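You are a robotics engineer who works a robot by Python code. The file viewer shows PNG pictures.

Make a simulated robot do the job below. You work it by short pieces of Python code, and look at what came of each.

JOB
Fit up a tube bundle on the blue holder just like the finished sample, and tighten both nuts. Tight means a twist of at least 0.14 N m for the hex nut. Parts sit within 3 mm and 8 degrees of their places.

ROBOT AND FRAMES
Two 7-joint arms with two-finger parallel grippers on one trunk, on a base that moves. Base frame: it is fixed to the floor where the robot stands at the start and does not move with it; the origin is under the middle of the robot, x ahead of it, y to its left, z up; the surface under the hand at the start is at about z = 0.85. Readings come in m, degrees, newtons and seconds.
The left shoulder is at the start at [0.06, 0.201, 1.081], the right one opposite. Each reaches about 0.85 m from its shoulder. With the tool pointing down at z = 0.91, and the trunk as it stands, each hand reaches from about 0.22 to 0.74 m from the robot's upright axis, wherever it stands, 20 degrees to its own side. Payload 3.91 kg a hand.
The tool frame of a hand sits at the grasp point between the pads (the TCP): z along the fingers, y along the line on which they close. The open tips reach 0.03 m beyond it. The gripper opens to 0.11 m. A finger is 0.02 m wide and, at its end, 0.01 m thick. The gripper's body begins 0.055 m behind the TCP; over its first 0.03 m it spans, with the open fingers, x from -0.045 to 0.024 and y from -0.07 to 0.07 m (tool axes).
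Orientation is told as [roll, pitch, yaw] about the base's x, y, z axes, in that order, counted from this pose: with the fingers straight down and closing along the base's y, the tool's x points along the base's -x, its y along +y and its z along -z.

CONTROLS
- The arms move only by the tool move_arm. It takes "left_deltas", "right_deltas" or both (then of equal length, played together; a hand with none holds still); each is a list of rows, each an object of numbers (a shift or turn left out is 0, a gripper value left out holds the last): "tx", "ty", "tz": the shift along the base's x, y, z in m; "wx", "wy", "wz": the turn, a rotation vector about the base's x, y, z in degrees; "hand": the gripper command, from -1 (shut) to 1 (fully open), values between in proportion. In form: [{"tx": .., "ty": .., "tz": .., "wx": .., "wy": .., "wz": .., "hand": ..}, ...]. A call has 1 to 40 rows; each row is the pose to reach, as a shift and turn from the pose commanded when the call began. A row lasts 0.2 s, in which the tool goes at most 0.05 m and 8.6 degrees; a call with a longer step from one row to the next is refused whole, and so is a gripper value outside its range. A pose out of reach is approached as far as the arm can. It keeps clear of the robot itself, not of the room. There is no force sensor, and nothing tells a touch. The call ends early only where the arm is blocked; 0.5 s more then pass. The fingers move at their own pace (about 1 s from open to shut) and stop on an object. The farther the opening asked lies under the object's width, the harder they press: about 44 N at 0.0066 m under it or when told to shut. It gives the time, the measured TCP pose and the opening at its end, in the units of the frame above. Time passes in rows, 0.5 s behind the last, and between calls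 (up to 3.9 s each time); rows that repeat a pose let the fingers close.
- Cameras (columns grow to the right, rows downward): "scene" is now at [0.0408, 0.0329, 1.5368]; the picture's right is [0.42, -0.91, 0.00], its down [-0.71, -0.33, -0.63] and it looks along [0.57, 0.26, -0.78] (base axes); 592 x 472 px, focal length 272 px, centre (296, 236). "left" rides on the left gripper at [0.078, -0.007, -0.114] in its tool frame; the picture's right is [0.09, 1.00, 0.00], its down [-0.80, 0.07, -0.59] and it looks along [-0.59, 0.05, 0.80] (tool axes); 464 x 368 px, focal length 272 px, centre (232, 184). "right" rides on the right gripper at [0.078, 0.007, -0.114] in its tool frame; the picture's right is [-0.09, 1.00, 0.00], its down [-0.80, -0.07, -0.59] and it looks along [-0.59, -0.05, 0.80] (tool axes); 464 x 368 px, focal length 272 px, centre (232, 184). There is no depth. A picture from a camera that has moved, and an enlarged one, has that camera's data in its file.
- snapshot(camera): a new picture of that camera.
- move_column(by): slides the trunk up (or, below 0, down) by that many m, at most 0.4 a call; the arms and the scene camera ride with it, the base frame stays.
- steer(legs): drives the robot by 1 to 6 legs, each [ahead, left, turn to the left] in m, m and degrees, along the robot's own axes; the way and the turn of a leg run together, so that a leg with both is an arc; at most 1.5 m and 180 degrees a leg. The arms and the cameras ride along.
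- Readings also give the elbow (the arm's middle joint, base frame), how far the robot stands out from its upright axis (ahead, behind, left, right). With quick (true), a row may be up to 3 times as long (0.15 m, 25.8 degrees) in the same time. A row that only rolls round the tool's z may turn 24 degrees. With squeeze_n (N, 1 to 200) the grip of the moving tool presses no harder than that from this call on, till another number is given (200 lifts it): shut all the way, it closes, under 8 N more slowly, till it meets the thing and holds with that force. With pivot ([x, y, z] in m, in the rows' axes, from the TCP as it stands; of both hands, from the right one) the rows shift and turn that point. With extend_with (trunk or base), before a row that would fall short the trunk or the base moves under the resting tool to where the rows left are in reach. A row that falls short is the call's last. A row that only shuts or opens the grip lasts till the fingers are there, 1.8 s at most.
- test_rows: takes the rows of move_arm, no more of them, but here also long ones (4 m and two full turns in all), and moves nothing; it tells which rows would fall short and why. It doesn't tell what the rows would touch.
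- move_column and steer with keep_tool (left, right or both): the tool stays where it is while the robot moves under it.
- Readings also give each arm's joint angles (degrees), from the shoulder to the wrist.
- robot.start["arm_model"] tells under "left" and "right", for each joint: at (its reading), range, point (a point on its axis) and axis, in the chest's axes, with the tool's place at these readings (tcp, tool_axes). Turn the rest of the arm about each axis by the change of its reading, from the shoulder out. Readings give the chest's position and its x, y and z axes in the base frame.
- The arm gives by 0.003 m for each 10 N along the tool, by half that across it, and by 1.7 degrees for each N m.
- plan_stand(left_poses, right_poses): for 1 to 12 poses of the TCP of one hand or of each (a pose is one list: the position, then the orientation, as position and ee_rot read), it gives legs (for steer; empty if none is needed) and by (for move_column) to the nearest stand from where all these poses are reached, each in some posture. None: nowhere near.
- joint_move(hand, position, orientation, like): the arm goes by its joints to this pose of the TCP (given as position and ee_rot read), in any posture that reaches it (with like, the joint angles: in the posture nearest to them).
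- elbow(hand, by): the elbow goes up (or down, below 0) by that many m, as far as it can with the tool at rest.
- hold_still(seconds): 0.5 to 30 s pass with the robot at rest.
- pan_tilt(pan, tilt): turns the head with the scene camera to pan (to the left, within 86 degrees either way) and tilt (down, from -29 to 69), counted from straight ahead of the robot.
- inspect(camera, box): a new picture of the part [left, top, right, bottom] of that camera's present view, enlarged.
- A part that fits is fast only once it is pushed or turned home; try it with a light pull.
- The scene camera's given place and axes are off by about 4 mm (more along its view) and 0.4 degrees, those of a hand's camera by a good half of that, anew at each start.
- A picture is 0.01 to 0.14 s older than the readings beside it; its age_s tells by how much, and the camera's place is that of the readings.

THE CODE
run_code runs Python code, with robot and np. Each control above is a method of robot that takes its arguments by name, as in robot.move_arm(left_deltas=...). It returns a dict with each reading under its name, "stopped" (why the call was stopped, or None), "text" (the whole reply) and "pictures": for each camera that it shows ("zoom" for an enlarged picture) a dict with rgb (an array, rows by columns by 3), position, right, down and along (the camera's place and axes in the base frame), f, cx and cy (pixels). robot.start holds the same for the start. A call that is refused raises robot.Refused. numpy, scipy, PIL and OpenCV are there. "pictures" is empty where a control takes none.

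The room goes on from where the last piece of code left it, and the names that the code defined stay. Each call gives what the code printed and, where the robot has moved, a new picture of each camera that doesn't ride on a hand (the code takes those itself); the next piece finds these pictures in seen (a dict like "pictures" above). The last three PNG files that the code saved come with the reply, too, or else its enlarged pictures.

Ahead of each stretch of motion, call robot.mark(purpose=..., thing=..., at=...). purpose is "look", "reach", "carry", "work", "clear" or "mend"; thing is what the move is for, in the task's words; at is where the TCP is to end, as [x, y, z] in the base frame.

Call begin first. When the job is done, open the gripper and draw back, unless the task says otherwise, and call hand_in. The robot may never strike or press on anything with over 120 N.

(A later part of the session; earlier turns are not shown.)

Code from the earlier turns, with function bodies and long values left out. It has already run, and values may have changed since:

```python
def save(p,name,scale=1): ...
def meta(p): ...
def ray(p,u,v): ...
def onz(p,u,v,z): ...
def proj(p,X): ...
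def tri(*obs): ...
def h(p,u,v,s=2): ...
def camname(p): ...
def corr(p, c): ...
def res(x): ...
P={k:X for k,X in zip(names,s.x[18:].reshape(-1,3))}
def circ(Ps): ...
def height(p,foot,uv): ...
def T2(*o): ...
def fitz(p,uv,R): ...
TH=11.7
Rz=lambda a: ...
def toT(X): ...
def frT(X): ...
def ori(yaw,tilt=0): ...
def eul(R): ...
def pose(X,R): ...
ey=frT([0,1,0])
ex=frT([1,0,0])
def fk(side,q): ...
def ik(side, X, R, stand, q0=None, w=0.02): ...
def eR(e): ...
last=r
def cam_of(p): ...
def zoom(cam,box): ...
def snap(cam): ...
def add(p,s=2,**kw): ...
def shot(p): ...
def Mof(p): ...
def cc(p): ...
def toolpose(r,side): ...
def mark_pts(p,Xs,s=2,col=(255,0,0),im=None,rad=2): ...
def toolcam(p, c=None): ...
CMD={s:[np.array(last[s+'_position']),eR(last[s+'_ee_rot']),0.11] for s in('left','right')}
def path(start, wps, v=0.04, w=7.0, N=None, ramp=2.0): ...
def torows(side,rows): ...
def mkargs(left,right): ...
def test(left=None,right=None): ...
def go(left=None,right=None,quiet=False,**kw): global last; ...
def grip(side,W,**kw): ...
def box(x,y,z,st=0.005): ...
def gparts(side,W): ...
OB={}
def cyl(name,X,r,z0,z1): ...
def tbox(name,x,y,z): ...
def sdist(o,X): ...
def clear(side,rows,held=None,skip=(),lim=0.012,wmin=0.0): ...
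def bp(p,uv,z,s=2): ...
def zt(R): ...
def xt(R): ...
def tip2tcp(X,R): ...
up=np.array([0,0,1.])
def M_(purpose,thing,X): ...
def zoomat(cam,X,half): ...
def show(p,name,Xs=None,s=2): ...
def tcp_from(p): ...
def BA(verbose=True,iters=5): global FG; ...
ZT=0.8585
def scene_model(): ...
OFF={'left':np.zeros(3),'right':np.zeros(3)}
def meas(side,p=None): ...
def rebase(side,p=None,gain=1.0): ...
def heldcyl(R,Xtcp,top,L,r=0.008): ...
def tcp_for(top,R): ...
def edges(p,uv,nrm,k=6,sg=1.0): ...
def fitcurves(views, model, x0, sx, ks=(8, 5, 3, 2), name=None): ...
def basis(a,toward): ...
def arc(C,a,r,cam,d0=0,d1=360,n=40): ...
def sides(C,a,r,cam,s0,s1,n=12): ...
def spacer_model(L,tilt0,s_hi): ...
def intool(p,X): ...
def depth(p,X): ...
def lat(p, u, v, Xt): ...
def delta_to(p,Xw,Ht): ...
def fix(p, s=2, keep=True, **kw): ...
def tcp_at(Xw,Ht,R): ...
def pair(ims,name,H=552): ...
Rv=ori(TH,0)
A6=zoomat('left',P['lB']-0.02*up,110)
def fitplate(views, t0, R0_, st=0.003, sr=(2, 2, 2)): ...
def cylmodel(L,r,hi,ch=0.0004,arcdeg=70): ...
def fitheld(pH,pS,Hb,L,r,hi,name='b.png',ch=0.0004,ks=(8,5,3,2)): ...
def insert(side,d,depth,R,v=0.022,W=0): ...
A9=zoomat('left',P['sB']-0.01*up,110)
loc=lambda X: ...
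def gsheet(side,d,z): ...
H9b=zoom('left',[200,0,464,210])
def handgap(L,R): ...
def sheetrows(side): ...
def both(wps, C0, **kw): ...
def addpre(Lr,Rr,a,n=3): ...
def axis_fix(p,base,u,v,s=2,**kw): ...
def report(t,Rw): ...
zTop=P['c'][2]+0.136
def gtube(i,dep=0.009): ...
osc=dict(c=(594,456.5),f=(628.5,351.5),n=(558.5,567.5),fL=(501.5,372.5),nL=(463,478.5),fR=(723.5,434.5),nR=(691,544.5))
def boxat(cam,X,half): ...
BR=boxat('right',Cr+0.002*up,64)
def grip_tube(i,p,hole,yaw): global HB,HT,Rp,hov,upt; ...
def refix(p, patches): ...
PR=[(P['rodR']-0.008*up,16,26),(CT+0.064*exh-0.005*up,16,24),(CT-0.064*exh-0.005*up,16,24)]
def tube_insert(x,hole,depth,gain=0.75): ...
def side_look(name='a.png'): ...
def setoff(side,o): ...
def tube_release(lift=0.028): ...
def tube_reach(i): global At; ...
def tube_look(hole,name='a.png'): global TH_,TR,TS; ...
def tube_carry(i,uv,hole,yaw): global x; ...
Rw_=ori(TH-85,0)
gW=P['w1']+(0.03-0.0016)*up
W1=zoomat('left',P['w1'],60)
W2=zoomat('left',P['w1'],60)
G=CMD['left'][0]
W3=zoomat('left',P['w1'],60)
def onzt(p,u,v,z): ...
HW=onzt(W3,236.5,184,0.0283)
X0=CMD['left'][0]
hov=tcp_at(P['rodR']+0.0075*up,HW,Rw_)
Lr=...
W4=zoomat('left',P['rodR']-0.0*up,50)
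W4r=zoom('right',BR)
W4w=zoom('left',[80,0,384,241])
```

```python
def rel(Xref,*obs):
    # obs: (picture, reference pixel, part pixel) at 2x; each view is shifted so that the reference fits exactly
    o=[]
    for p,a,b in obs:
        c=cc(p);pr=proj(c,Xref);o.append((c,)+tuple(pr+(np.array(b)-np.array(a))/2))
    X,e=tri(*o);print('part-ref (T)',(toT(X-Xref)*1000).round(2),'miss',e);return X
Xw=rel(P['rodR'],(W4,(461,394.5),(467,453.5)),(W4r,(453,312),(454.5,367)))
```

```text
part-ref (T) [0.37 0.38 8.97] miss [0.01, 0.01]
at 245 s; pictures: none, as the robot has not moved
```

```python
def lower_on(Xw,rod,ztop_seat,R,gain=0.7):
    d=P[rod]-Xw;X0=CMD['left'][0];dxy=np.r_[gain*d[:2],0];dz=ztop_seat-Xw[2]
    return path(CMD['left'],[(X0+dxy+(d[2]+0.004)*up,R,0,0,0.003),(X0+dxy+(d[2]-0.003)*up,R,0,0,0.003),(X0+dxy+dz*up,R,0,0,0.005)],ramp=1)
go(lower_on(Xw,'rodR',zTop+0.0016+0.0007,Rw_))
pair([zoomat('left',P['rodR']-0.01*up,50),zoomat('right',P['rodR']-0.003*up,39)],'a.png',480)
```

```text
left t 246.8 pos [0.4045, 0.281, 1.0417] err mm [-1.   0.7  0.2] deg [0. 0. 0.] grip 0.0178 q [8.3, 29.1, 49.0, 108.9, -39.5, 70.9, -19.9]
at 247 s; pictures: scene, a.png
```

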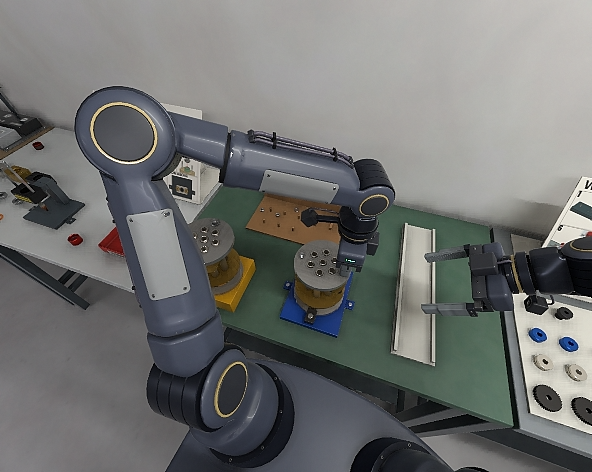

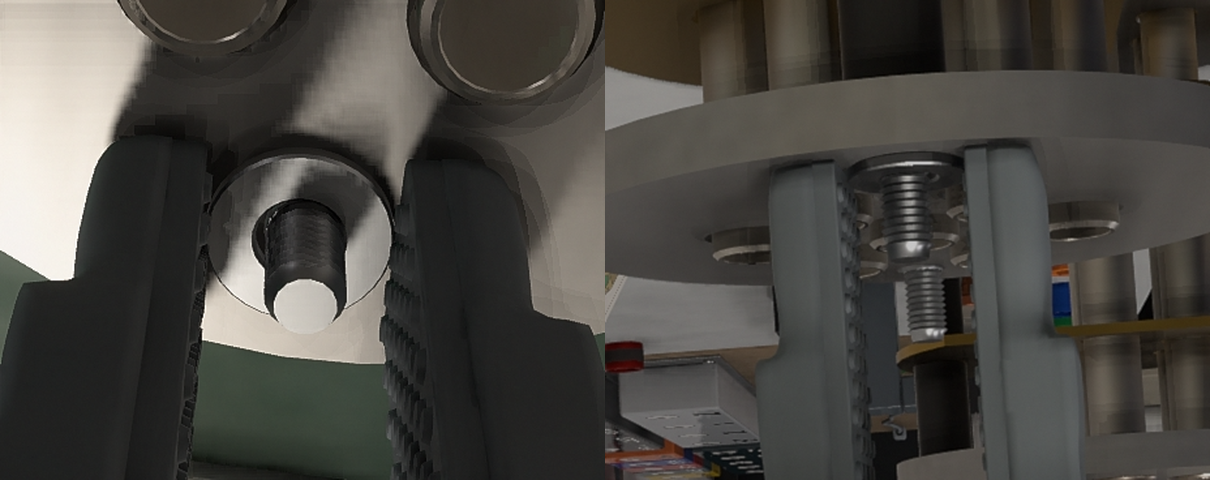

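```python
ws=[bp(p,[uv],P['w1'][2])[0] for p,uv in((H9b,(747,672.5)),(A6,(539,455)),(A9,(366,509)))];print([toT(w) for w in ws]);P['w2']=np.mean(ws,0)
X0=CMD['left'][0]
La=[(X0,Rw_,0.026),(X0,Rw_,0.026)]+path((X0,Rw_,0.026),[(X0+0.03*up,Rw_,0.028)],v=0.02)
M_('clear','washer',La[-1][0]);go(La)
gW=P['w2']+(0.03-0.0016)*up
cyl('peg4',frT([0.697,0.3802,0]),0.0035,ZT,ZT+0.016)
Lb=path(CMD['left'],[(frT([0.62,0.30,1.065]),ori(TH-35),0.028,0.07),(gW+0.07*up,Rv,0.028,0.04),(gW+0.03*up,Rv,0.028,0,0.03),(gW+0.008*up,Rv,0.028,0,0.012)])
clear('left',Lb,lim=0.02)
M_('reach','washer',gW);go(Lb)
W5=zoomat('left',P['w2']-0.008*ex,80);show(W5,'a.png',[P['w2'],P['n1']])
```

```text
[array([0.7309, 0.3993, 0.86  ]), array([0.7307, 0.3995, 0.86  ]), array([0.73  , 0.4002, 0.86  ])]
left t 249.1 pos [0.4058, 0.2807, 1.0716] err mm [0.3 0.4 0.1] deg [-0.06  0.19  0.  ] grip 0.0329 q [7.9, 26.9, 50.3, 105.5, -36.5, 75.4, -22.2]
left 18 rows; near: {('fingers', 'rodR'): (np.float64(13.7), 2), ('fingers', 'block'): (np.float64(15.0), 15), ('fingers', 'tray'): (np.float64(7.9), 18), ('fingers', 'table'): (np.float64(11.9), 18)}
left t 253.0 pos [0.6345, 0.5398, 0.8959] err mm [ 0.2  0.3 -0.5] deg [-0.04  0.2   0.  ] grip 0.0282 q [18.5, 60.0, 21.9, 54.3, -41.6, 70.4, 13.8]
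at 253 s; pictures: scene, a.png
```

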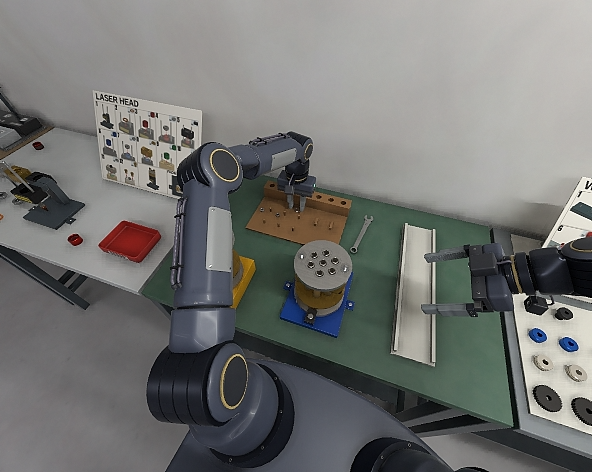

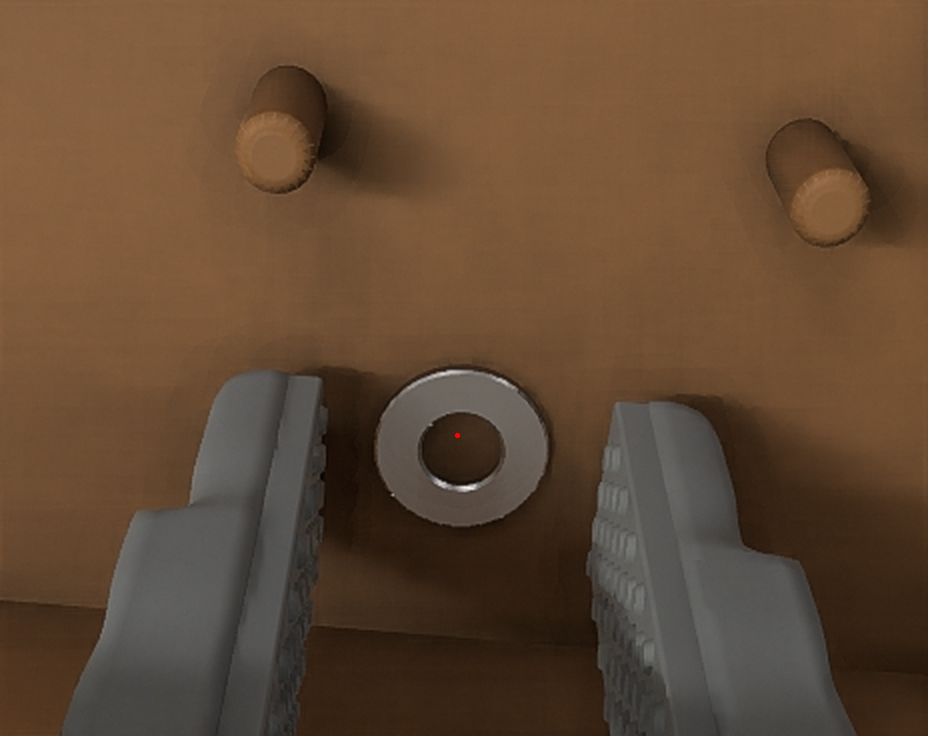

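```python
import inspect as _ins
print(CMD['left'][0],eul(CMD['left'][1]),CMD['left'][2],OFF)
print(P['w2'],gW)
show(W5,'w5.png',[P['w2']],s=2)
```

```text
[0.6343 0.5395 0.8964] [ 0.   0.  11.7] 0.028 {'left': array([-0.0003, -0.002 ,  0.0016]), 'right': array([-0.0013,  0.0008,  0.0006])}
[0.6343 0.5395 0.86  ] [0.6343 0.5395 0.8884]
at 253 s; pictures: w5.png
```

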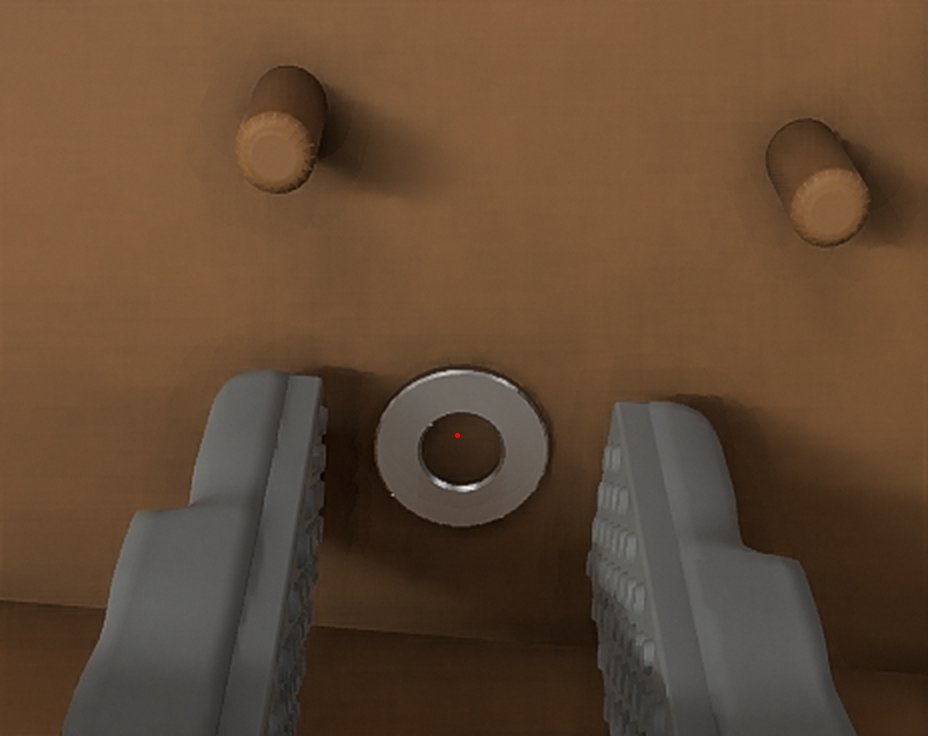

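```python
fix(W5,w2=(462.5,449)); rebase('left',W5)
print(intool(W5,P['w2'])*1000)
print(CMD['left'][0],gW)
print([k for k in P])
print(last['left_position'],last['left_joint angles'])
for nm in ['HW','Xw']:
    print(nm,globals().get(nm))
```

```text
fix [-0.48 -1.35  0.19  0.21 -0.08 -0.01] res 0.2
left settled err [-0.4 -0.2 -0.2] deg [-0.07  0.12 -0.06] total [-0.7 -2.2  1.4]
[-0.5395  0.1258 36.1953]
[0.6339 0.5393 0.8962] [0.6343 0.5395 0.8884]
['c', 'near', 'far', 'nearR', 'nearL', 'farL', 'farR', 'rodL', 'rodR', 'scrR', 'scrL', 'hexfar', 'hexnear', 'b1c', 'b1L', 'b1R', 'b1n', 'b1f', 'b1cR', 'b1cL', 'rackL', 'rackR', 'railL', 'b2L', 'b2R', 'b2cL', 'b2cR', 'b2c', 'lA', 'lB', 'n1', 'n2', 'p1', 'p2', 'sA', 'sB', 'sC', 'sD', 't0', 't1', 't2', 't3', 't4', 't5', 't6', 'w1', 'tsL', 'tsc', 'tsR', 'k1', 'k2', 'tsf', 'tsn', 'tsfL', 'tsnL', 'tsfR', 'tsnR', 'uc', 'uf', 'un', 'ufL', 'unL', 'ufR', 'unR', 'uL', 'uR', '_ax', 'hc', 'hf', 'hn', 'hfL', 'hnL', 'hfR', 'hnR', 'w2']
[0.6345, 0.5398, 0.8959] [18.5, 60.0, 21.9, 54.3, -41.6, 70.4, 13.8]
HW [ 0.0009 -0.      0.0283]
Xw [0.4056 0.2819 1.0359]
at 253 s; pictures: none, as the robot has not moved
```

```python
M_('reach','washer',gW)
rows=path(CMD['left'],[(gW-0.0015*up,Rv,0.028,0,0.005)],ramp=1)
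rows+= [(rows[-1][0],Rv,0.0)]*2
r=go(rows,squeeze_n=20)
W6=snap('left');show(W6,'w6.png')
print(r['left_grip_width'])
```

```text
left t 255.1 pos [0.634, 0.5398, 0.8883] err mm [-0.3  0.3  1.4] deg [-0.02  0.1   0.  ] grip 0.0183 q [18.7, 60.7, 21.6, 54.3, -41.7, 69.5, 13.8]
0.0183
at 255 s; pictures: scene, w6.png
```

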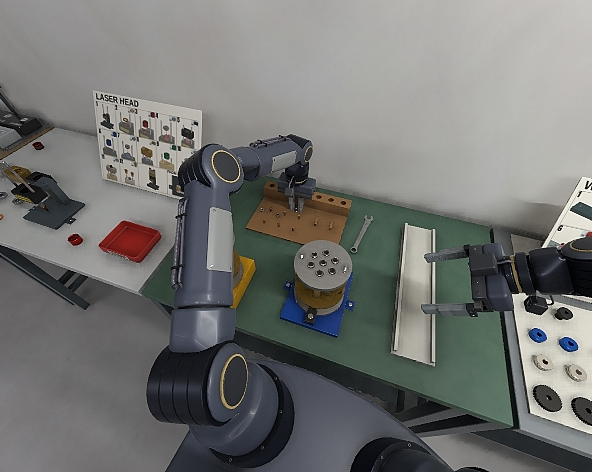

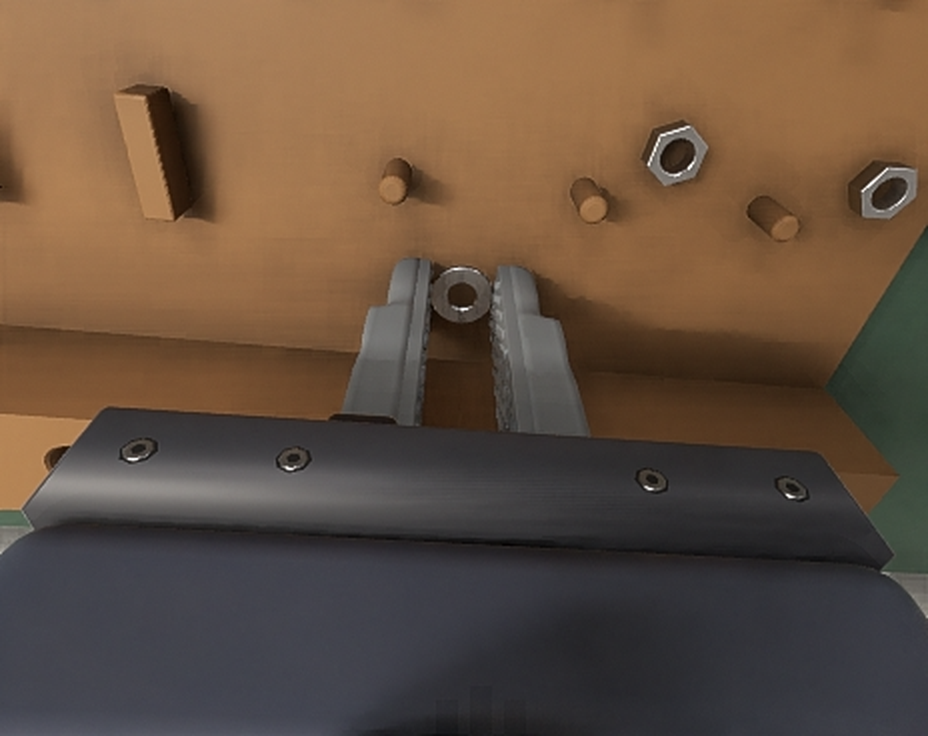

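```python
W7=zoom('left',[192,116,270,178]);N1z=zoom('left',[299,46,377,108]);N2z=zoom('left',[386,64,464,126])
show(W7,'w7.png');show(N1z,'n1.png');show(N2z,'n2.png')
print(W7['rgb'].shape, W7['f'],W7['cx'],W7['cy'])
```

```text
(368, 464, 3) 1611.3 237.9 403.6
at 255 s; pictures: w7.png, n1.png, n2.png
```

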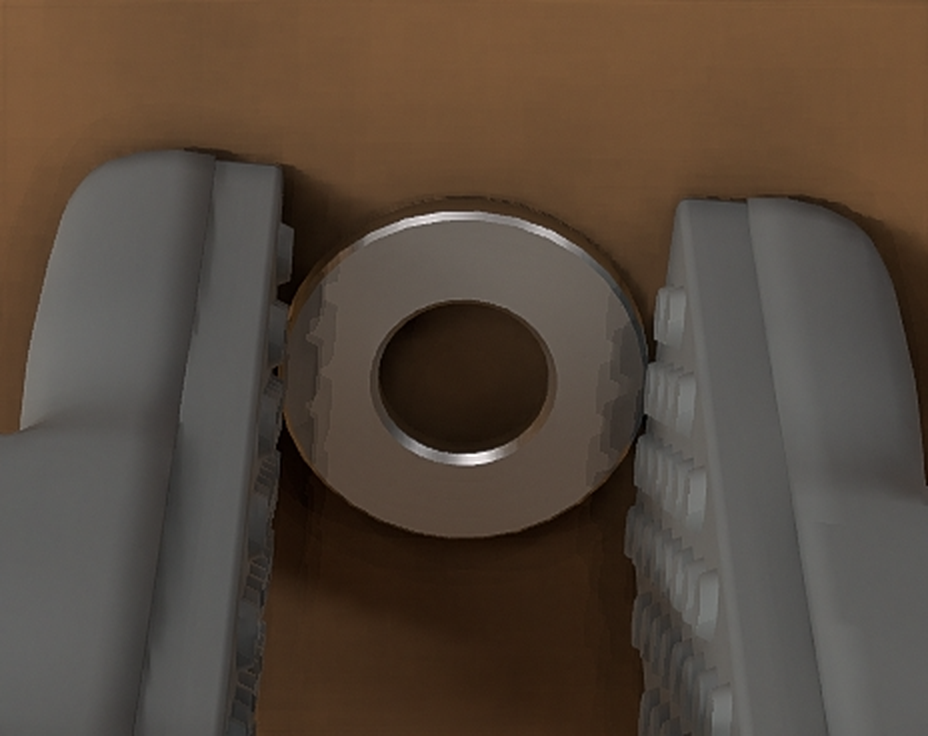

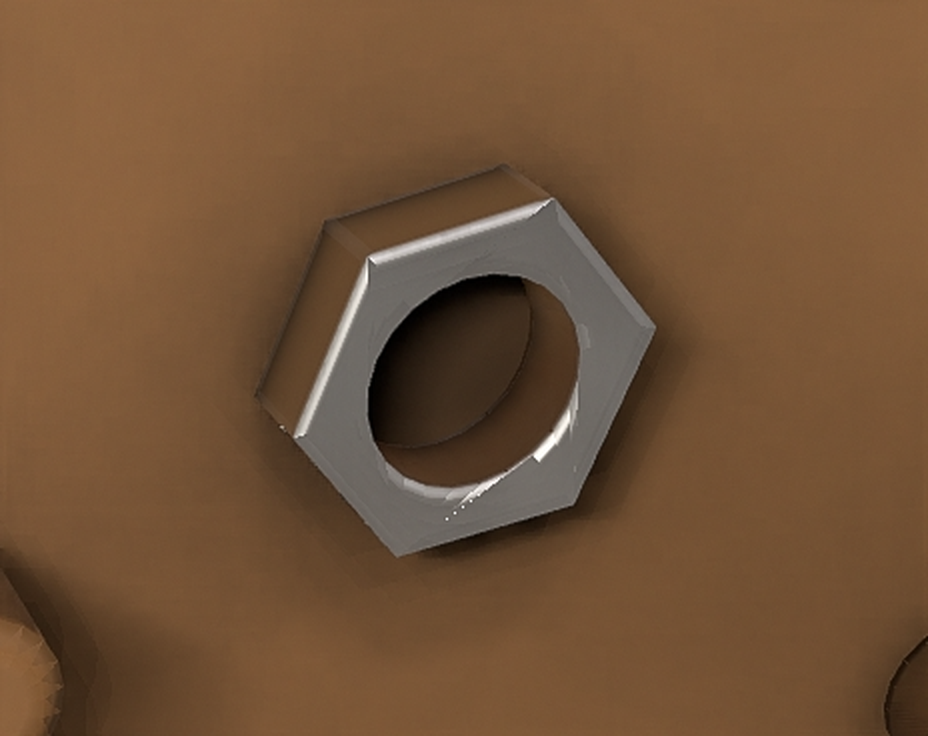

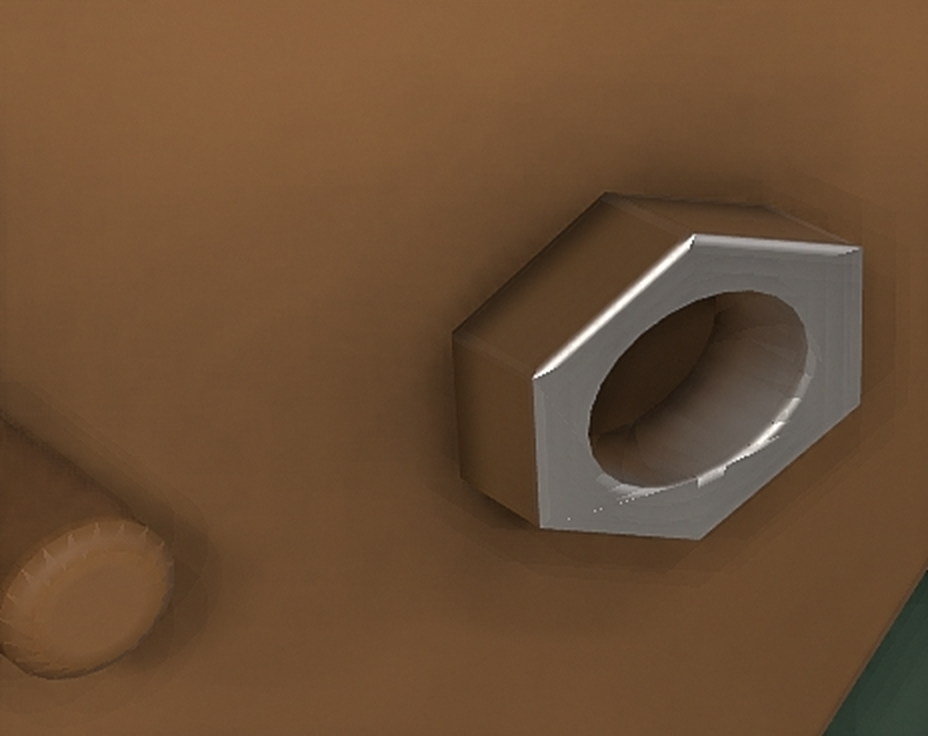

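```python
HW=onzt(W7,464/2,377/2,0.0283);print('HW',HW*1000)
def hexfit(p,uv,z):
    Q=np.array(bp(p,uv,z));c=Q.mean(0);d=Q-c;ang=np.degrees(np.arctan2(d[:,1],d[:,0]))
    m=np.degrees(np.angle(np.exp(1j*np.radians(ang*6)).mean()))/6
    print('c',c,'T',toT(c),'r',(np.linalg.norm(d,axis=1)*1000).round(2),'corner ang',ang.round(1),'mean',round(m,1));return c,m
c1,a1=hexfit(N1z,[(367,260),(553,199),(657,327),(577,505),(399,557),(295,438)],0.865)
c2,a2=hexfit(N2z,[(533,378),(694,235),(862,247),(861,404),(700,540),(541,527)],0.865)
print(toT(P['n1']),toT(P['n2']))
# heights: bottom corners on the tray
for p,t,b in [(N1z,(367,260),(325,222)),(N1z,(553,199),(505,163)),(N1z,(295,438),(255,397)),(N2z,(533,378),(453,333)),(N2z,(694,235),(607,192)),(N2z,(541,527),(461,477))]:
    B=bp(p,[b],ZT)[0];zs=np.linspace(0.862,0.868,61);e=[np.linalg.norm((bp(p,[t],z)[0]-B)[:2]) for z in zs];print(round((zs[np.argmin(e)]-ZT)*1000,1),round(min(e)*1000,2))
print({k:(v[0] if isinstance(v,tuple) else type(v)) for k,v in OB.items()})
```

```text
HW [-0.5993 -0.0112 28.3   ]
c [0.5798 0.5798 0.865 ] T [0.6853 0.4502 0.865 ] r [7.42 7.42 7.43 7.52 7.41 7.41] corner ang [-114.8 -175.   124.7   64.9    4.6  -55.9] mean 4.7
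c [0.5723 0.6372 0.865 ] T [0.6896 0.5079 0.865 ] r [7.46 7.42 7.43 7.47 7.48 7.4 ] corner ang [ -77.7 -137.3  162.9  102.4   42.6  -17.4] mean -17.4
[0.6846 0.4503 0.8643] [0.689  0.5084 0.8646]
6.3 0.04
6.2 0.07
6.3 0.07
6.1 0.03
6.2 0.06
6.3 0.02
{'table': 'b', 'wall': 'b', 'tray': 'b', 'block': 'b', 'sample': 'c', 'sbase': 'b', 'holder': 'b', 'sheet0': 'c', 'clampf': 'c', 'clampn': 'c', 'rodL': 'c', 'rodR': 'c', 'n1': 'c', 'n2': 'c', 'peg0': 'c', 'peg1': 'c', 'peg2': 'c', 'peg3': 'c', 'blkL': 'b', 'blkR': 'b', 'rack': 'b', 's1R': 'c', 's1L': 'c', 'baf1': 'c', 's2R': 'c', 's2L': 'c', 's3R': 'c', 'baf2': 'c', 's3L': 'c', 'spanner': 'b', 'top': 'c', 'hf': 'c', 'hn': 'c', 'hfL': 'c', 'hnR': 'c', 'hfR': 'c', 'hnL': 'c', 'hc': 'c', 'peg4': 'c'}
at 255 s; pictures: none, as the robot has not moved
```

```python
P['n1']=c1.copy();P['n2']=c2.copy();NA={'n1':a1,'n2':a2}
setoff('left',[-0.3,-2,1.6])
X0=CMD['left'][0].copy()
Xh=tcp_at(P['rodL']+0.0075*up,HW,Rw_)
mid=np.r_[X0[:2]+0.25*(Xh-X0)[:2],Xh[2]+0.035]
rows=path(CMD['left'],[(X0+0.06*up,Rv,0,0.03,0.025),(mid,ori(TH-30,0),0,0.07,0.04),(Xh+0.035*up,Rw_,0,0.03,0.04),(Xh,Rw_,0,0,0.012)])
clear('left',rows,skip=('tray','table'),wmin=0.018)
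t=test(rows);print(t if not isinstance(t,dict) else t['text'])
```

```text
left 20 rows; near: {('fingers', 'rodL'): (np.float64(7.5), 20)}
every row is in reach
None
at 255 s; pictures: scene
```

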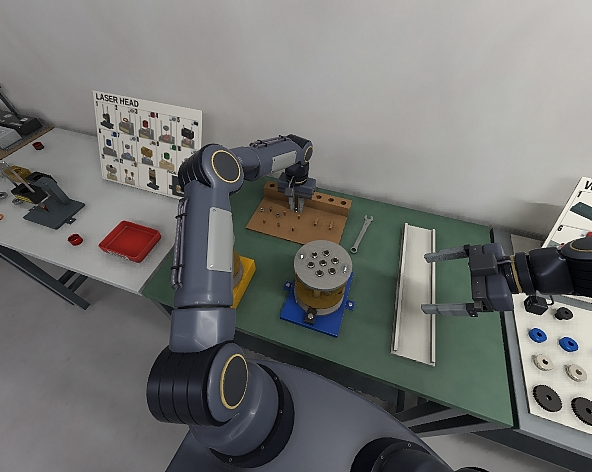

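```python
M_('carry','washer',tcp_at(np.r_[P['rodL'][:2],zTop+0.0023],HW,Rw_))
r=go(rows)
L1=zoomat('left',P['rodL']+0.004*up,39) if False else zoom('left',[192,116,270,178])
R1=zoomat('right',P['rodL'],25)
show(L1,'l1.png',[P['rodL'],P['rodL']+0.0075*up]);show(R1,'r1.png',[P['rodL'],P['rodL']+0.0075*up])
print(proj(cc(L1),P['rodL'])*2,proj(cc(R1),P['rodL'])*2)
```

```text
left t 259.6 pos [0.3844, 0.3794, 1.0621] err mm [-0.7 -0.5 -0.6] deg [0.19 0.06 0.1 ] grip 0.0183 q [26.9, 13.8, 50.2, 113.3, -31.2, 69.6, -41.7]
[490.4993 297.9135] [464.0144 368.098 ]
at 260 s; pictures: scene, l1.png, r1.png
```

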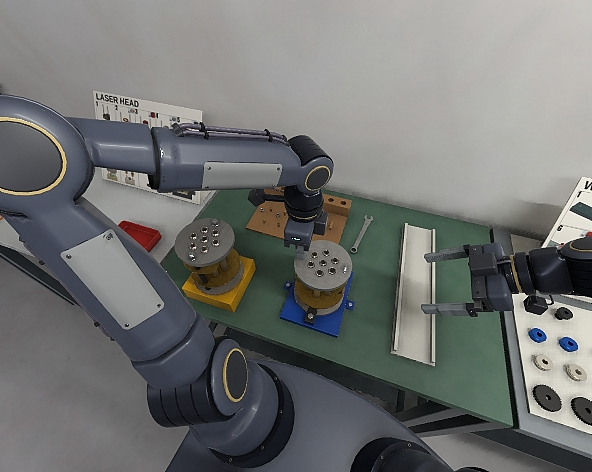

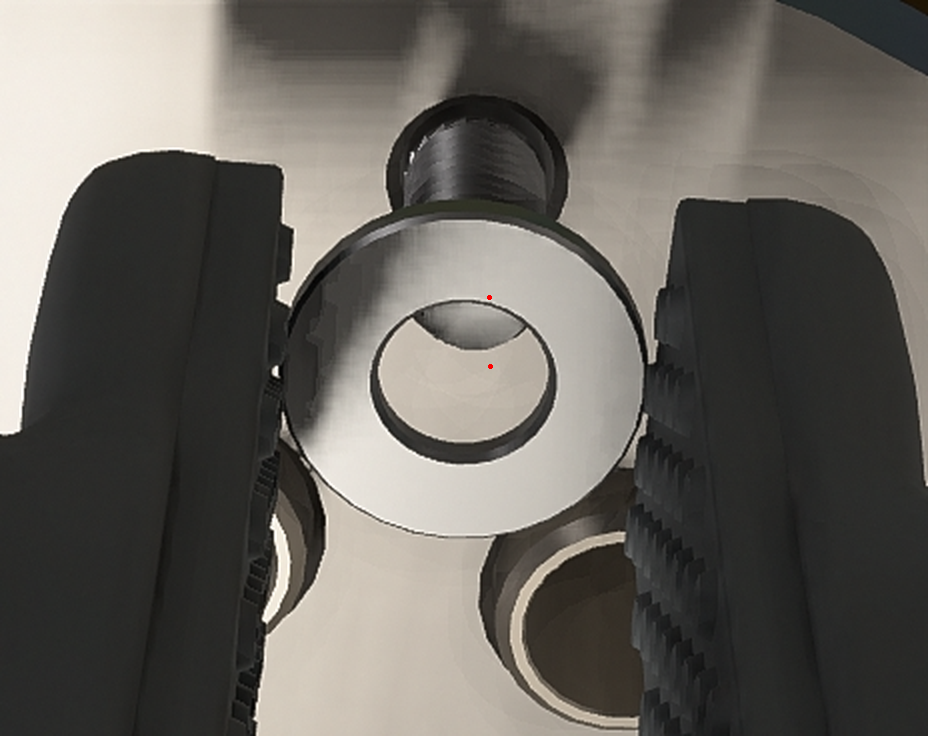

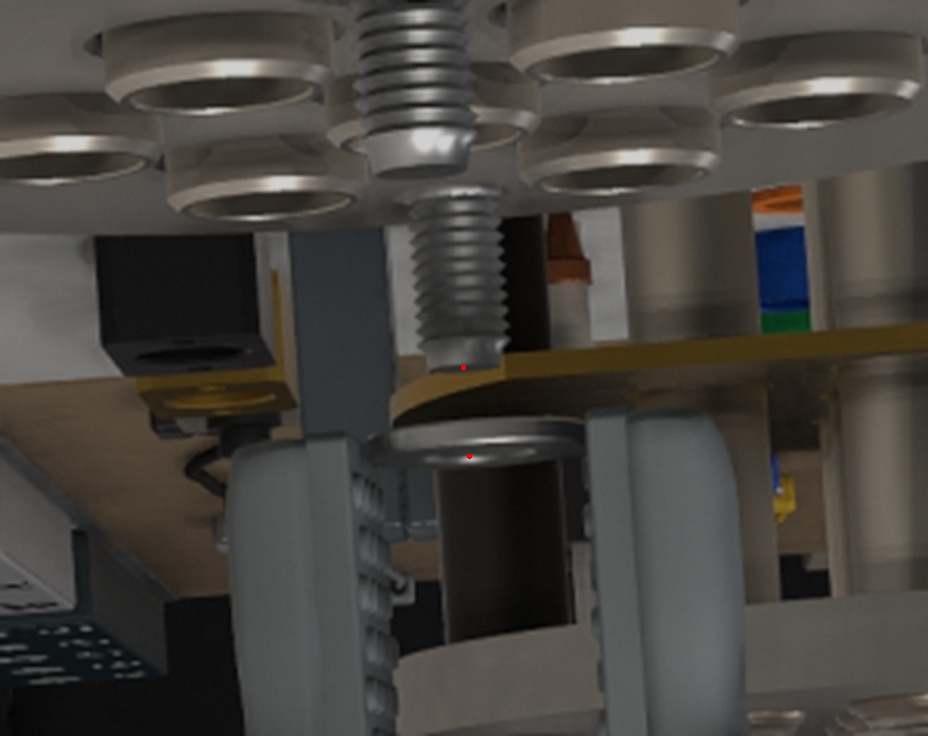

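```python
Xw=rel(P['rodL'],(L1,(473,299),(464,378)),(R1,(465,366),(481,453)))
```

```text
part-ref (T) [-0.62 -0.66  7.46] miss [0.23, 0.23]
at 260 s; pictures: none, as the robot has not moved
```

```python
rows=lower_on(Xw,'rodL',zTop+0.0023,Rw_)
r=go(rows)
L2=zoom('left',[192,116,270,178]);R2=zoomat('right',P['rodL'],25)
show(L2,'l2.png');show(R2,'r2.png')
```

```text
left t 261.2 pos [0.3844, 0.3797, 1.0432] err mm [-1.  -0.7  0.2] deg [0.19 0.06 0.1 ] grip 0.0183 q [26.6, 15.7, 48.9, 115.2, -33.5, 66.6, -40.2]
at 261 s; pictures: scene, l2.png, r2.png
```

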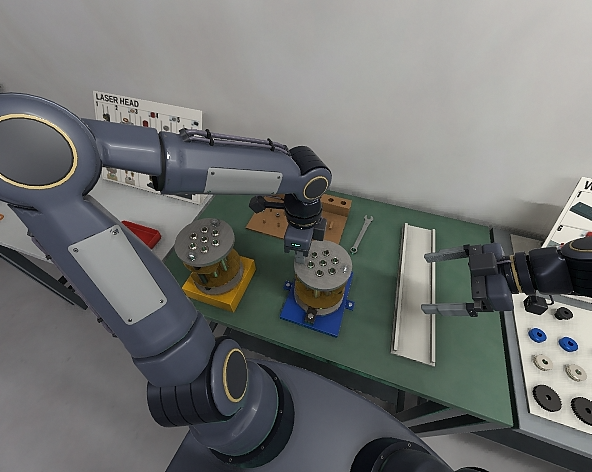

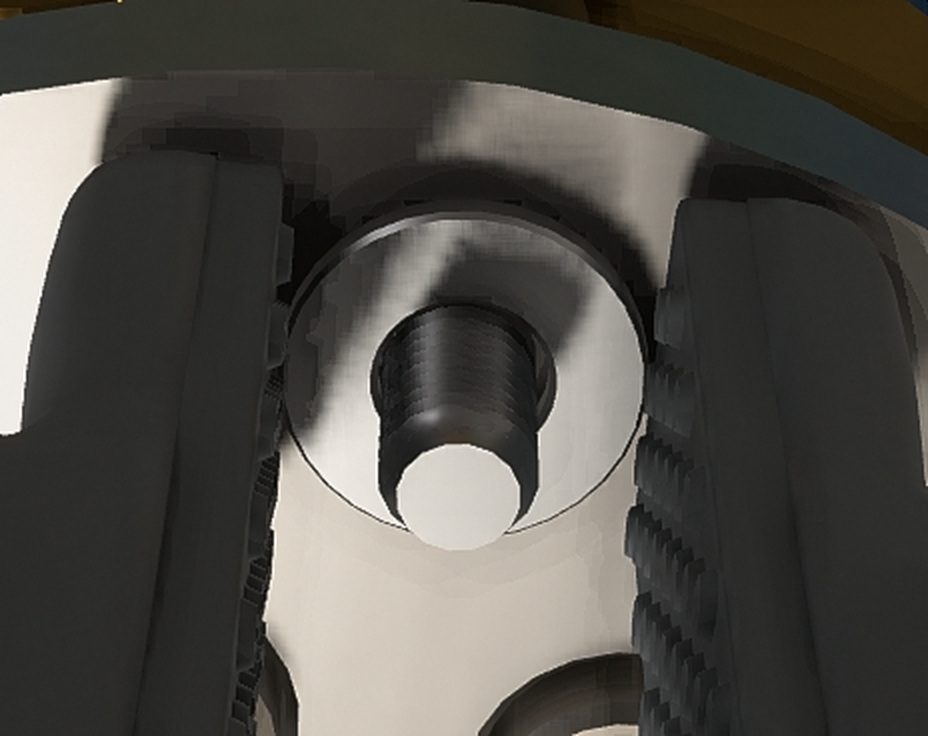

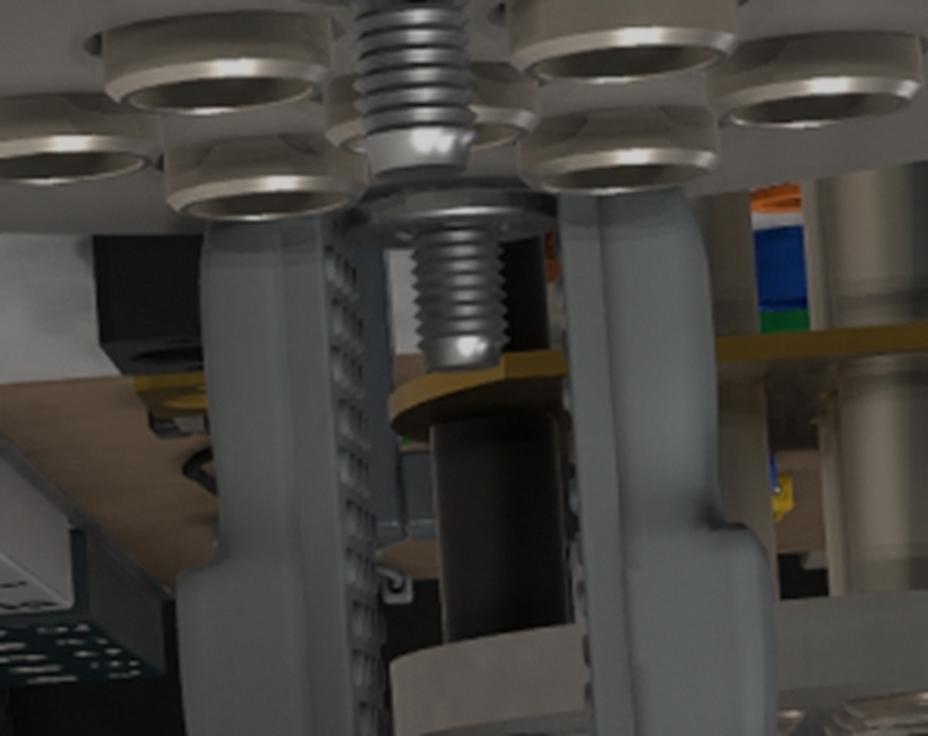

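```python
OB['peg5']=cyl(frT(np.array([0.697,0.480,0]))[:2],0.0035,ZT,0.8745) if False else OB['peg4']
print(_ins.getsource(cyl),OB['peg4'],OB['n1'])
pg=bp(W6,[(775,222),(593,206),(394,187)],0.8735);print([toT(q) for q in pg])
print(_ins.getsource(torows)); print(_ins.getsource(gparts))
```

```text
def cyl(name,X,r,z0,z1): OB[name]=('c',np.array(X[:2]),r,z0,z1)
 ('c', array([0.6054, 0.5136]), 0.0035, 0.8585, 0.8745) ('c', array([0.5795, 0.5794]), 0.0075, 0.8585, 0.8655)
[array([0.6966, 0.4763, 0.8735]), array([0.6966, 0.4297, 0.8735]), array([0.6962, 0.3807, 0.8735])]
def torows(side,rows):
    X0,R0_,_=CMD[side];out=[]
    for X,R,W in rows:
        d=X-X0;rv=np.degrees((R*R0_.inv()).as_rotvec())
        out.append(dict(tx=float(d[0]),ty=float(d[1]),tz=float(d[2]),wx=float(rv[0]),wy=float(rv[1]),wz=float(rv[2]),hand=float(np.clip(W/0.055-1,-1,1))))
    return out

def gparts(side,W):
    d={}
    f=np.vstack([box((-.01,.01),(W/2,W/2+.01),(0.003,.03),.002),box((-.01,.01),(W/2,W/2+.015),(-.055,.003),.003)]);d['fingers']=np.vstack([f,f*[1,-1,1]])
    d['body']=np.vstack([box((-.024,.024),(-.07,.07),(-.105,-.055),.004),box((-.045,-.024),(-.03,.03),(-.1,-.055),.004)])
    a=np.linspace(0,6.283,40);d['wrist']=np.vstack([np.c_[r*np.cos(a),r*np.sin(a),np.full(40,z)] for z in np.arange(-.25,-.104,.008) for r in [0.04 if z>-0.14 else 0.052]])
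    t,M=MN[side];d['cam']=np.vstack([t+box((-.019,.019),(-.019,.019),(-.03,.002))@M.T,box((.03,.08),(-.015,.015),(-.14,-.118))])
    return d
at 261 s; pictures: none, as the robot has not moved
```

```python
cyl('peg5',pg[0],0.0035,ZT,0.8745)
Rn=ori(NA['n1']-60,0)
gN=np.r_[P['n1'][:2],ZT+0.0012+0.03]
X0=CMD['left'][0].copy()
rowsA=[(X0,Rw_,0.025)]+path([X0,Rw_,0.025],[(X0+0.03*up,Rw_,0.025,0,0.02)],ramp=1)
save_cmd=list(CMD['left']);
# one flowing path: up, across, down
mid=np.r_[X0[:2]+0.8*(gN-X0)[:2],X0[2]+0.02]
rowsB=path([X0,Rw_,0.025],[(X0+0.04*up,Rw_,0.025,0.015,0.02),(mid,Rn,0.024,0.08,0.04),(gN+0.06*up,Rn,0.024,0.03,0.04),(gN+0.010*up,Rn,0.024,0,0.015)])
CMD['left'][2]=0.025
clear('left',rowsB+[(gN,Rn,0.024)],skip=('tray','table'));CMD['left']=save_cmd
test([(X0,Rw_,0.025)]+rowsB)
```

```text
left 17 rows; near: {('fingers', 'rodL'): (np.float64(8.2), 1), ('fingers', 'top'): (np.float64(3.1), 1), ('fingers', 'hfL'): (np.float64(9.8), 1), ('fingers', 'hnL'): (np.float64(7.4), 1), ('fingers', 'peg5'): (np.float64(6.1), 15), ('fingers', 'n1'): (np.float64(4.0), 17)}
every row is in reach
at 261 s; pictures: scene
```

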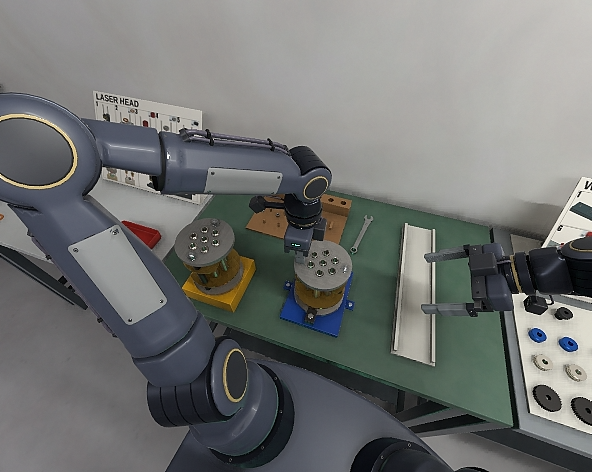

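```python
M_('clear','washer',X0+0.03*up)
r=go(rowsA,squeeze_n=200)
R3=zoomat('right',P['rodL'],25);show(R3,'r3.png')
X1=CMD['left'][0].copy()
mid=np.r_[X1[:2]+0.8*(gN-X1)[:2],X1[2]-0.005]
rowsB=path(CMD['left'],[(X1+0.01*up+0.25*np.r_[(gN-X1)[:2],0],Rw_,0.025,0.04,0.04),(mid,Rn,0.024,0.08,0.04),(gN+0.06*up,Rn,0.024,0.03,0.04),(gN+0.010*up,Rn,0.024,0,0.015)])
clear('left',rowsB,skip=('tray','table'))
M_('reach','hex nut',gN)
r=go(rowsB)
N3=zoom('left',[172,86,290,180]);show(N3,'n3.png',[P['n1']])
```

```text
left t 262.8 pos [0.385, 0.3804, 1.0732] err mm [-0.4 -0.   0.2] deg [0.16 0.15 0.1 ] grip 0.025 q [26.7, 12.6, 50.0, 111.9, -29.9, 71.2, -43.2]
left 14 rows; near: {('fingers', 'peg5'): (np.float64(6.1), 13), ('fingers', 'n1'): (np.float64(5.8), 14)}
left t 265.9 pos [0.5786, 0.5808, 0.8989] err mm [-1.2  1.  -0.8] deg [-0.25  0.19  0.07] grip 0.025 q [31.2, 53.8, 32.4, 67.3, -49.6, 68.4, -51.2]
at 266 s; pictures: scene, r3.png, n3.png
```

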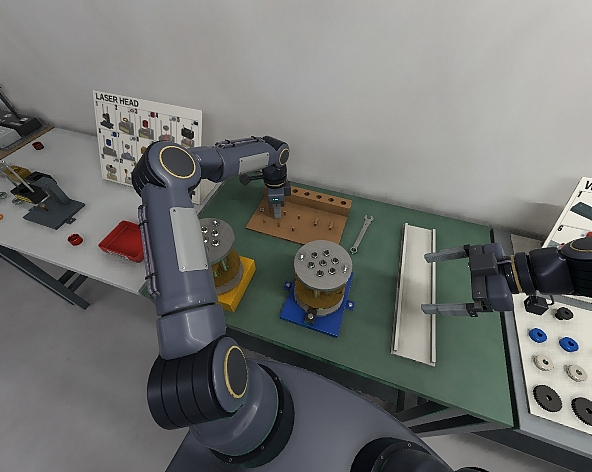

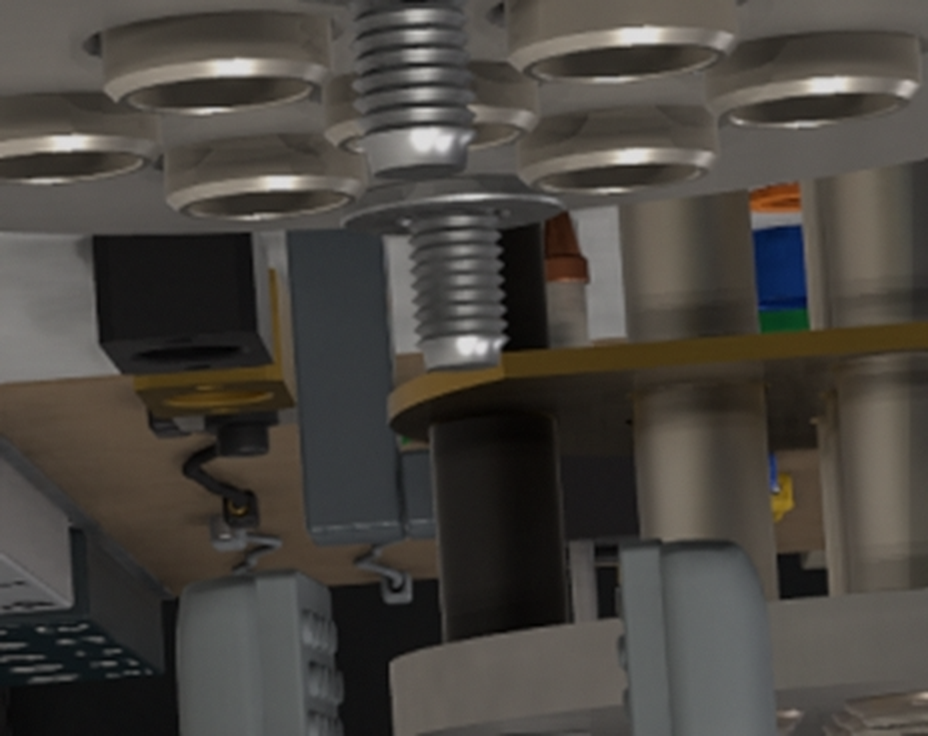

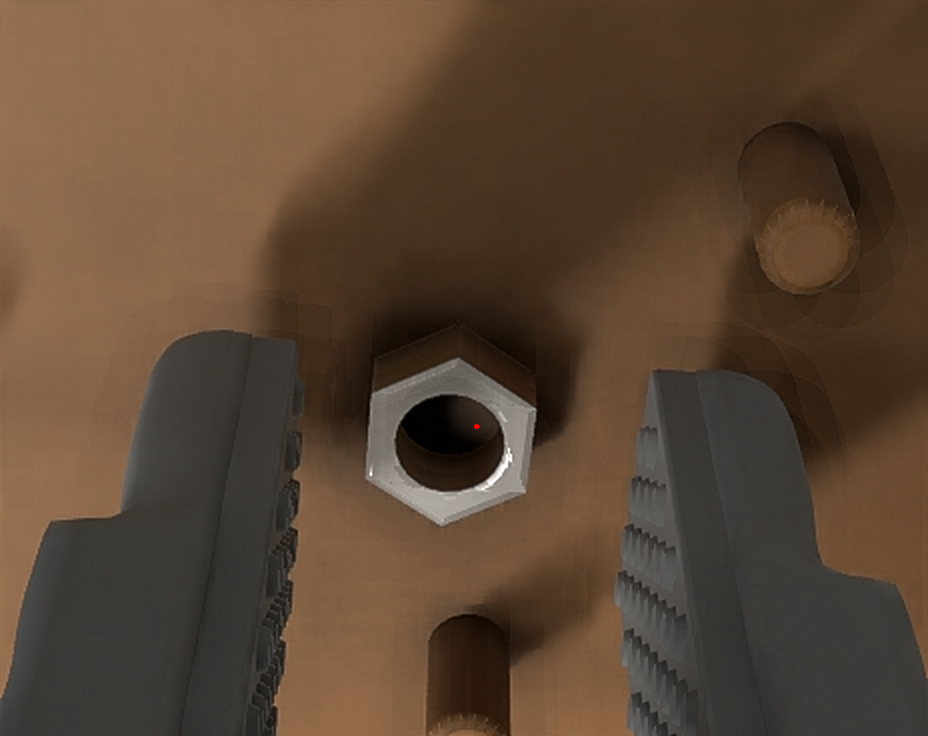

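```python
uv=[(371,393),(458,358),(537,407),(526,492),(442,526),(364,479)]
c,m=hexfit(N3,uv,0.865)
Q=np.array([onzt(N3,u/2,v/2,0.0335) for u,v in uv]);print(Q.mean(0)*1000, np.linalg.norm(Q-Q.mean(0),axis=1)*1000)
cpx=proj(cc(N3),c)*2;print(cpx)
fix(N3,n1=tuple(cpx));rebase('left',N3);print(intool(N3,P['n1'])*1000)
```

```text
c [0.579  0.5773 0.865 ] T [0.6841 0.4479 0.865 ] r [7.59 7.49 7.63 7.56 7.59 7.64] corner ang [-176.1  124.5   65.     4.4  -55.3 -115.4] mean 4.5
[ 0.0118 -1.2062 33.5   ] [7.5377 7.4175 7.5661 7.5053 7.5186 7.5698]
[449.6636 443.637 ]
fix [ 2.05 -1.21 -0.36  0.06  0.39  0.06] res 0.3
left settled err [ 0.8  1.1 -0.5] deg [-0.38  0.1   0.03] total [ 0.5 -0.9  1.1]
[-0.3322 -1.1335 34.174 ]
at 266 s; pictures: none, as the robot has not moved
```

```python
tg=gN+0.0005*up
rows=path(CMD['left'],[(tg,Rn,0.025,0,0.005)],ramp=1)
rows+=[(tg,Rn,0.0)]*2
r=go(rows)
N4=zoom('left',[192,116,270,178]);show(N4,'n4.png')
```

```text
left t 267.7 pos [0.5779, 0.5786, 0.8895] err mm [-1.9 -1.2 -0.7] deg [-0.17  0.25  0.07] grip 0.0122 q [31.3, 54.2, 31.9, 68.2, -49.9, 67.3, -50.7]
at 268 s; pictures: scene, n4.png
```

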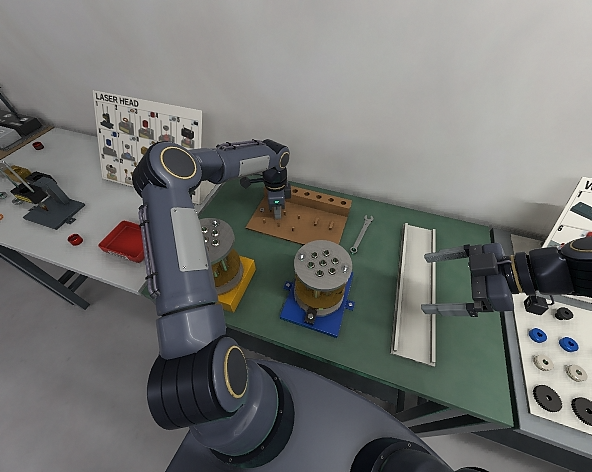

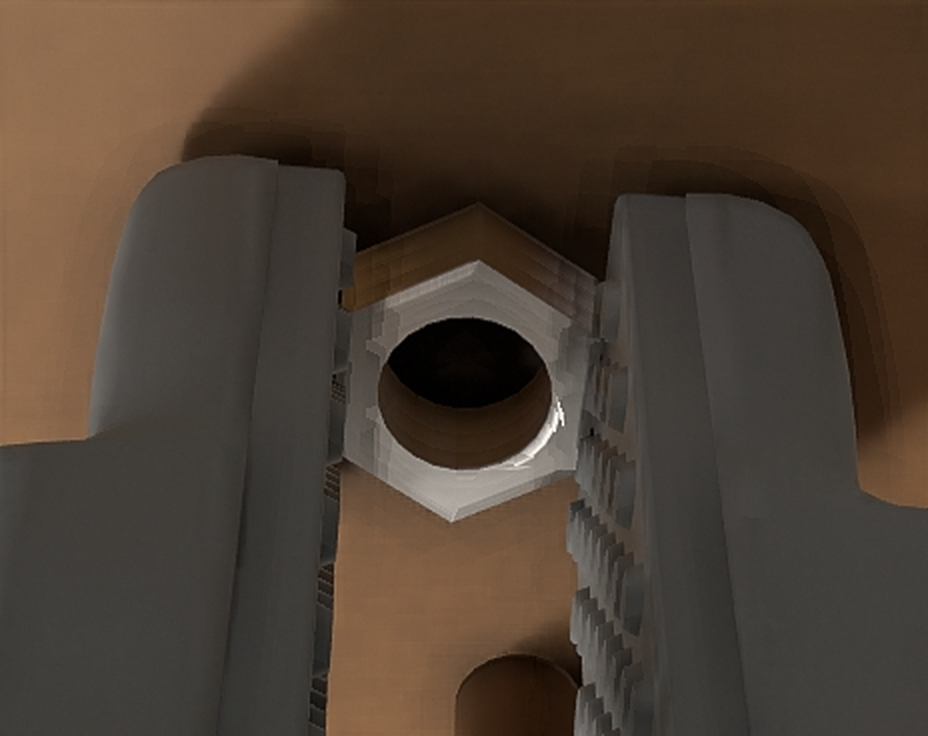

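```python
for z in (0.023,0.024,0.025,0.026):
    Q=np.array([onzt(N4,u/2,v/2,z) for u,v in [(478,260),(451,522)]]);print(z,Q.mean(0)*1000,np.linalg.norm(Q[0]-Q[1])*1000, onzt(N4,479/2,203/2,z+0.0063)*1000-Q[0]*1000)
HN=np.mean([onzt(N4,u/2,v/2,0.0245) for u,v in [(478,260),(451,522)]],0);print(HN)
print(robot.start['arm_model']['left'][6] if isinstance(robot.start['arm_model']['left'],list) else robot.start['arm_model']['left'])
```

```text
0.023 [ 1.3423 -0.1687 23.    ] 14.761758202421376 [-0.0666  0.0743  6.3   ]
0.024 [ 0.7839 -0.1213 24.    ] 14.867224179230158 [-0.0452  0.0727  6.3   ]
0.025 [ 0.2256 -0.0738 25.    ] 14.972690156038954 [-0.0239  0.0712  6.3   ]
0.026 [-0.3328 -0.0263 26.    ] 15.078156132847724 [-0.0026  0.0696  6.3   ]
[ 0.0005 -0.0001  0.0245]
{'at': [47.9, -20.64, 24.81, 97.7, -9.78, 92.84, -25.09], 'range': [[-129.0, 129.0], [-84.0, 118.0], [-147.0, 147.0], [2.0, 152.0], [-164.0, 164.0], [-115.0, 115.0], [-172.0, 172.0]], 'point': [[0.0593, 0.1457, -0.1508], [0.0592, 0.2008, 0.0004], [0.0352, 0.2084, 0.0986], [-0.0209, 0.226, 0.3278], [0.0694, 0.2683, 0.3328], [0.2613, 0.3581, 0.3435], [0.2613, 0.3582, 0.2735]], 'axis': [[-0.0007, 0.3424, 0.9396], [-0.7418, 0.63, -0.2301], [0.237, -0.0747, -0.9686], [-0.4101, 0.8962, -0.1695], [-0.9045, -0.4234, -0.0504], [-0.424, 0.9057, 0.0002], [-0.0007, -0.0006, 1.0]], 'slides': [False, False, False, False, False, False, False], 'tcp': [0.2614, 0.3583, 0.1385], 'tool_axes': [[-1.0, 0.0001, -0.0007], [0.0001, 1.0, 0.0006], [0.0007, 0.0006, -1.0]]}
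at 268 s; pictures: none, as the robot has not moved
```

```python
HN=np.array([0.0002,-0.0001,0.025])   # centre of the nut's top face in the tool
NH=0.0064
Y0=TH+95
Rs=ori(Y0,0)
setoff('left',[-0.3,-2,1.6])
X0=CMD['left'][0].copy()
Xh=tcp_at(P['rodR']+(NH+0.004)*up,HN,Rs)
y0=NA['n1']-60
p1=X0+0.06*up
p2=np.r_[X0[:2]+0.3*(Xh-X0)[:2],Xh[2]+0.03]
p3=Xh+0.035*up
rows=path(CMD['left'],[(X0+0.025*up,Rn,0,0.0,0.02),(X0+0.085*up,ori(y0+20,0),0,0.04,0.04),(p2,ori(y0+70,0),0,0.07,0.04),(p3,ori(Y0-8,0),0,0.03,0.04),(Xh,Rs,0,0,0.012)],w=8.2)
clear('left',rows,skip=('tray','table','n1'),wmin=0.013)
test(rows)
print([round(eul(q[1])[2]) for q in rows])
```

```text
left 25 rows; near: {('fingers', 'peg3'): (np.float64(9.5), 1), ('fingers', 'peg5'): (np.float64(7.9), 1), ('fingers', 'rodR'): (np.float64(5.9), 25)}
every row is in reach
[-55, -55, -49, -41, -33, -25, -17, -9, 0, 8, 16, 24, 32, 40, 48, 56, 65, 73, 81, 89, 97, 101, 104, 106, 107]
at 268 s; pictures: scene
```

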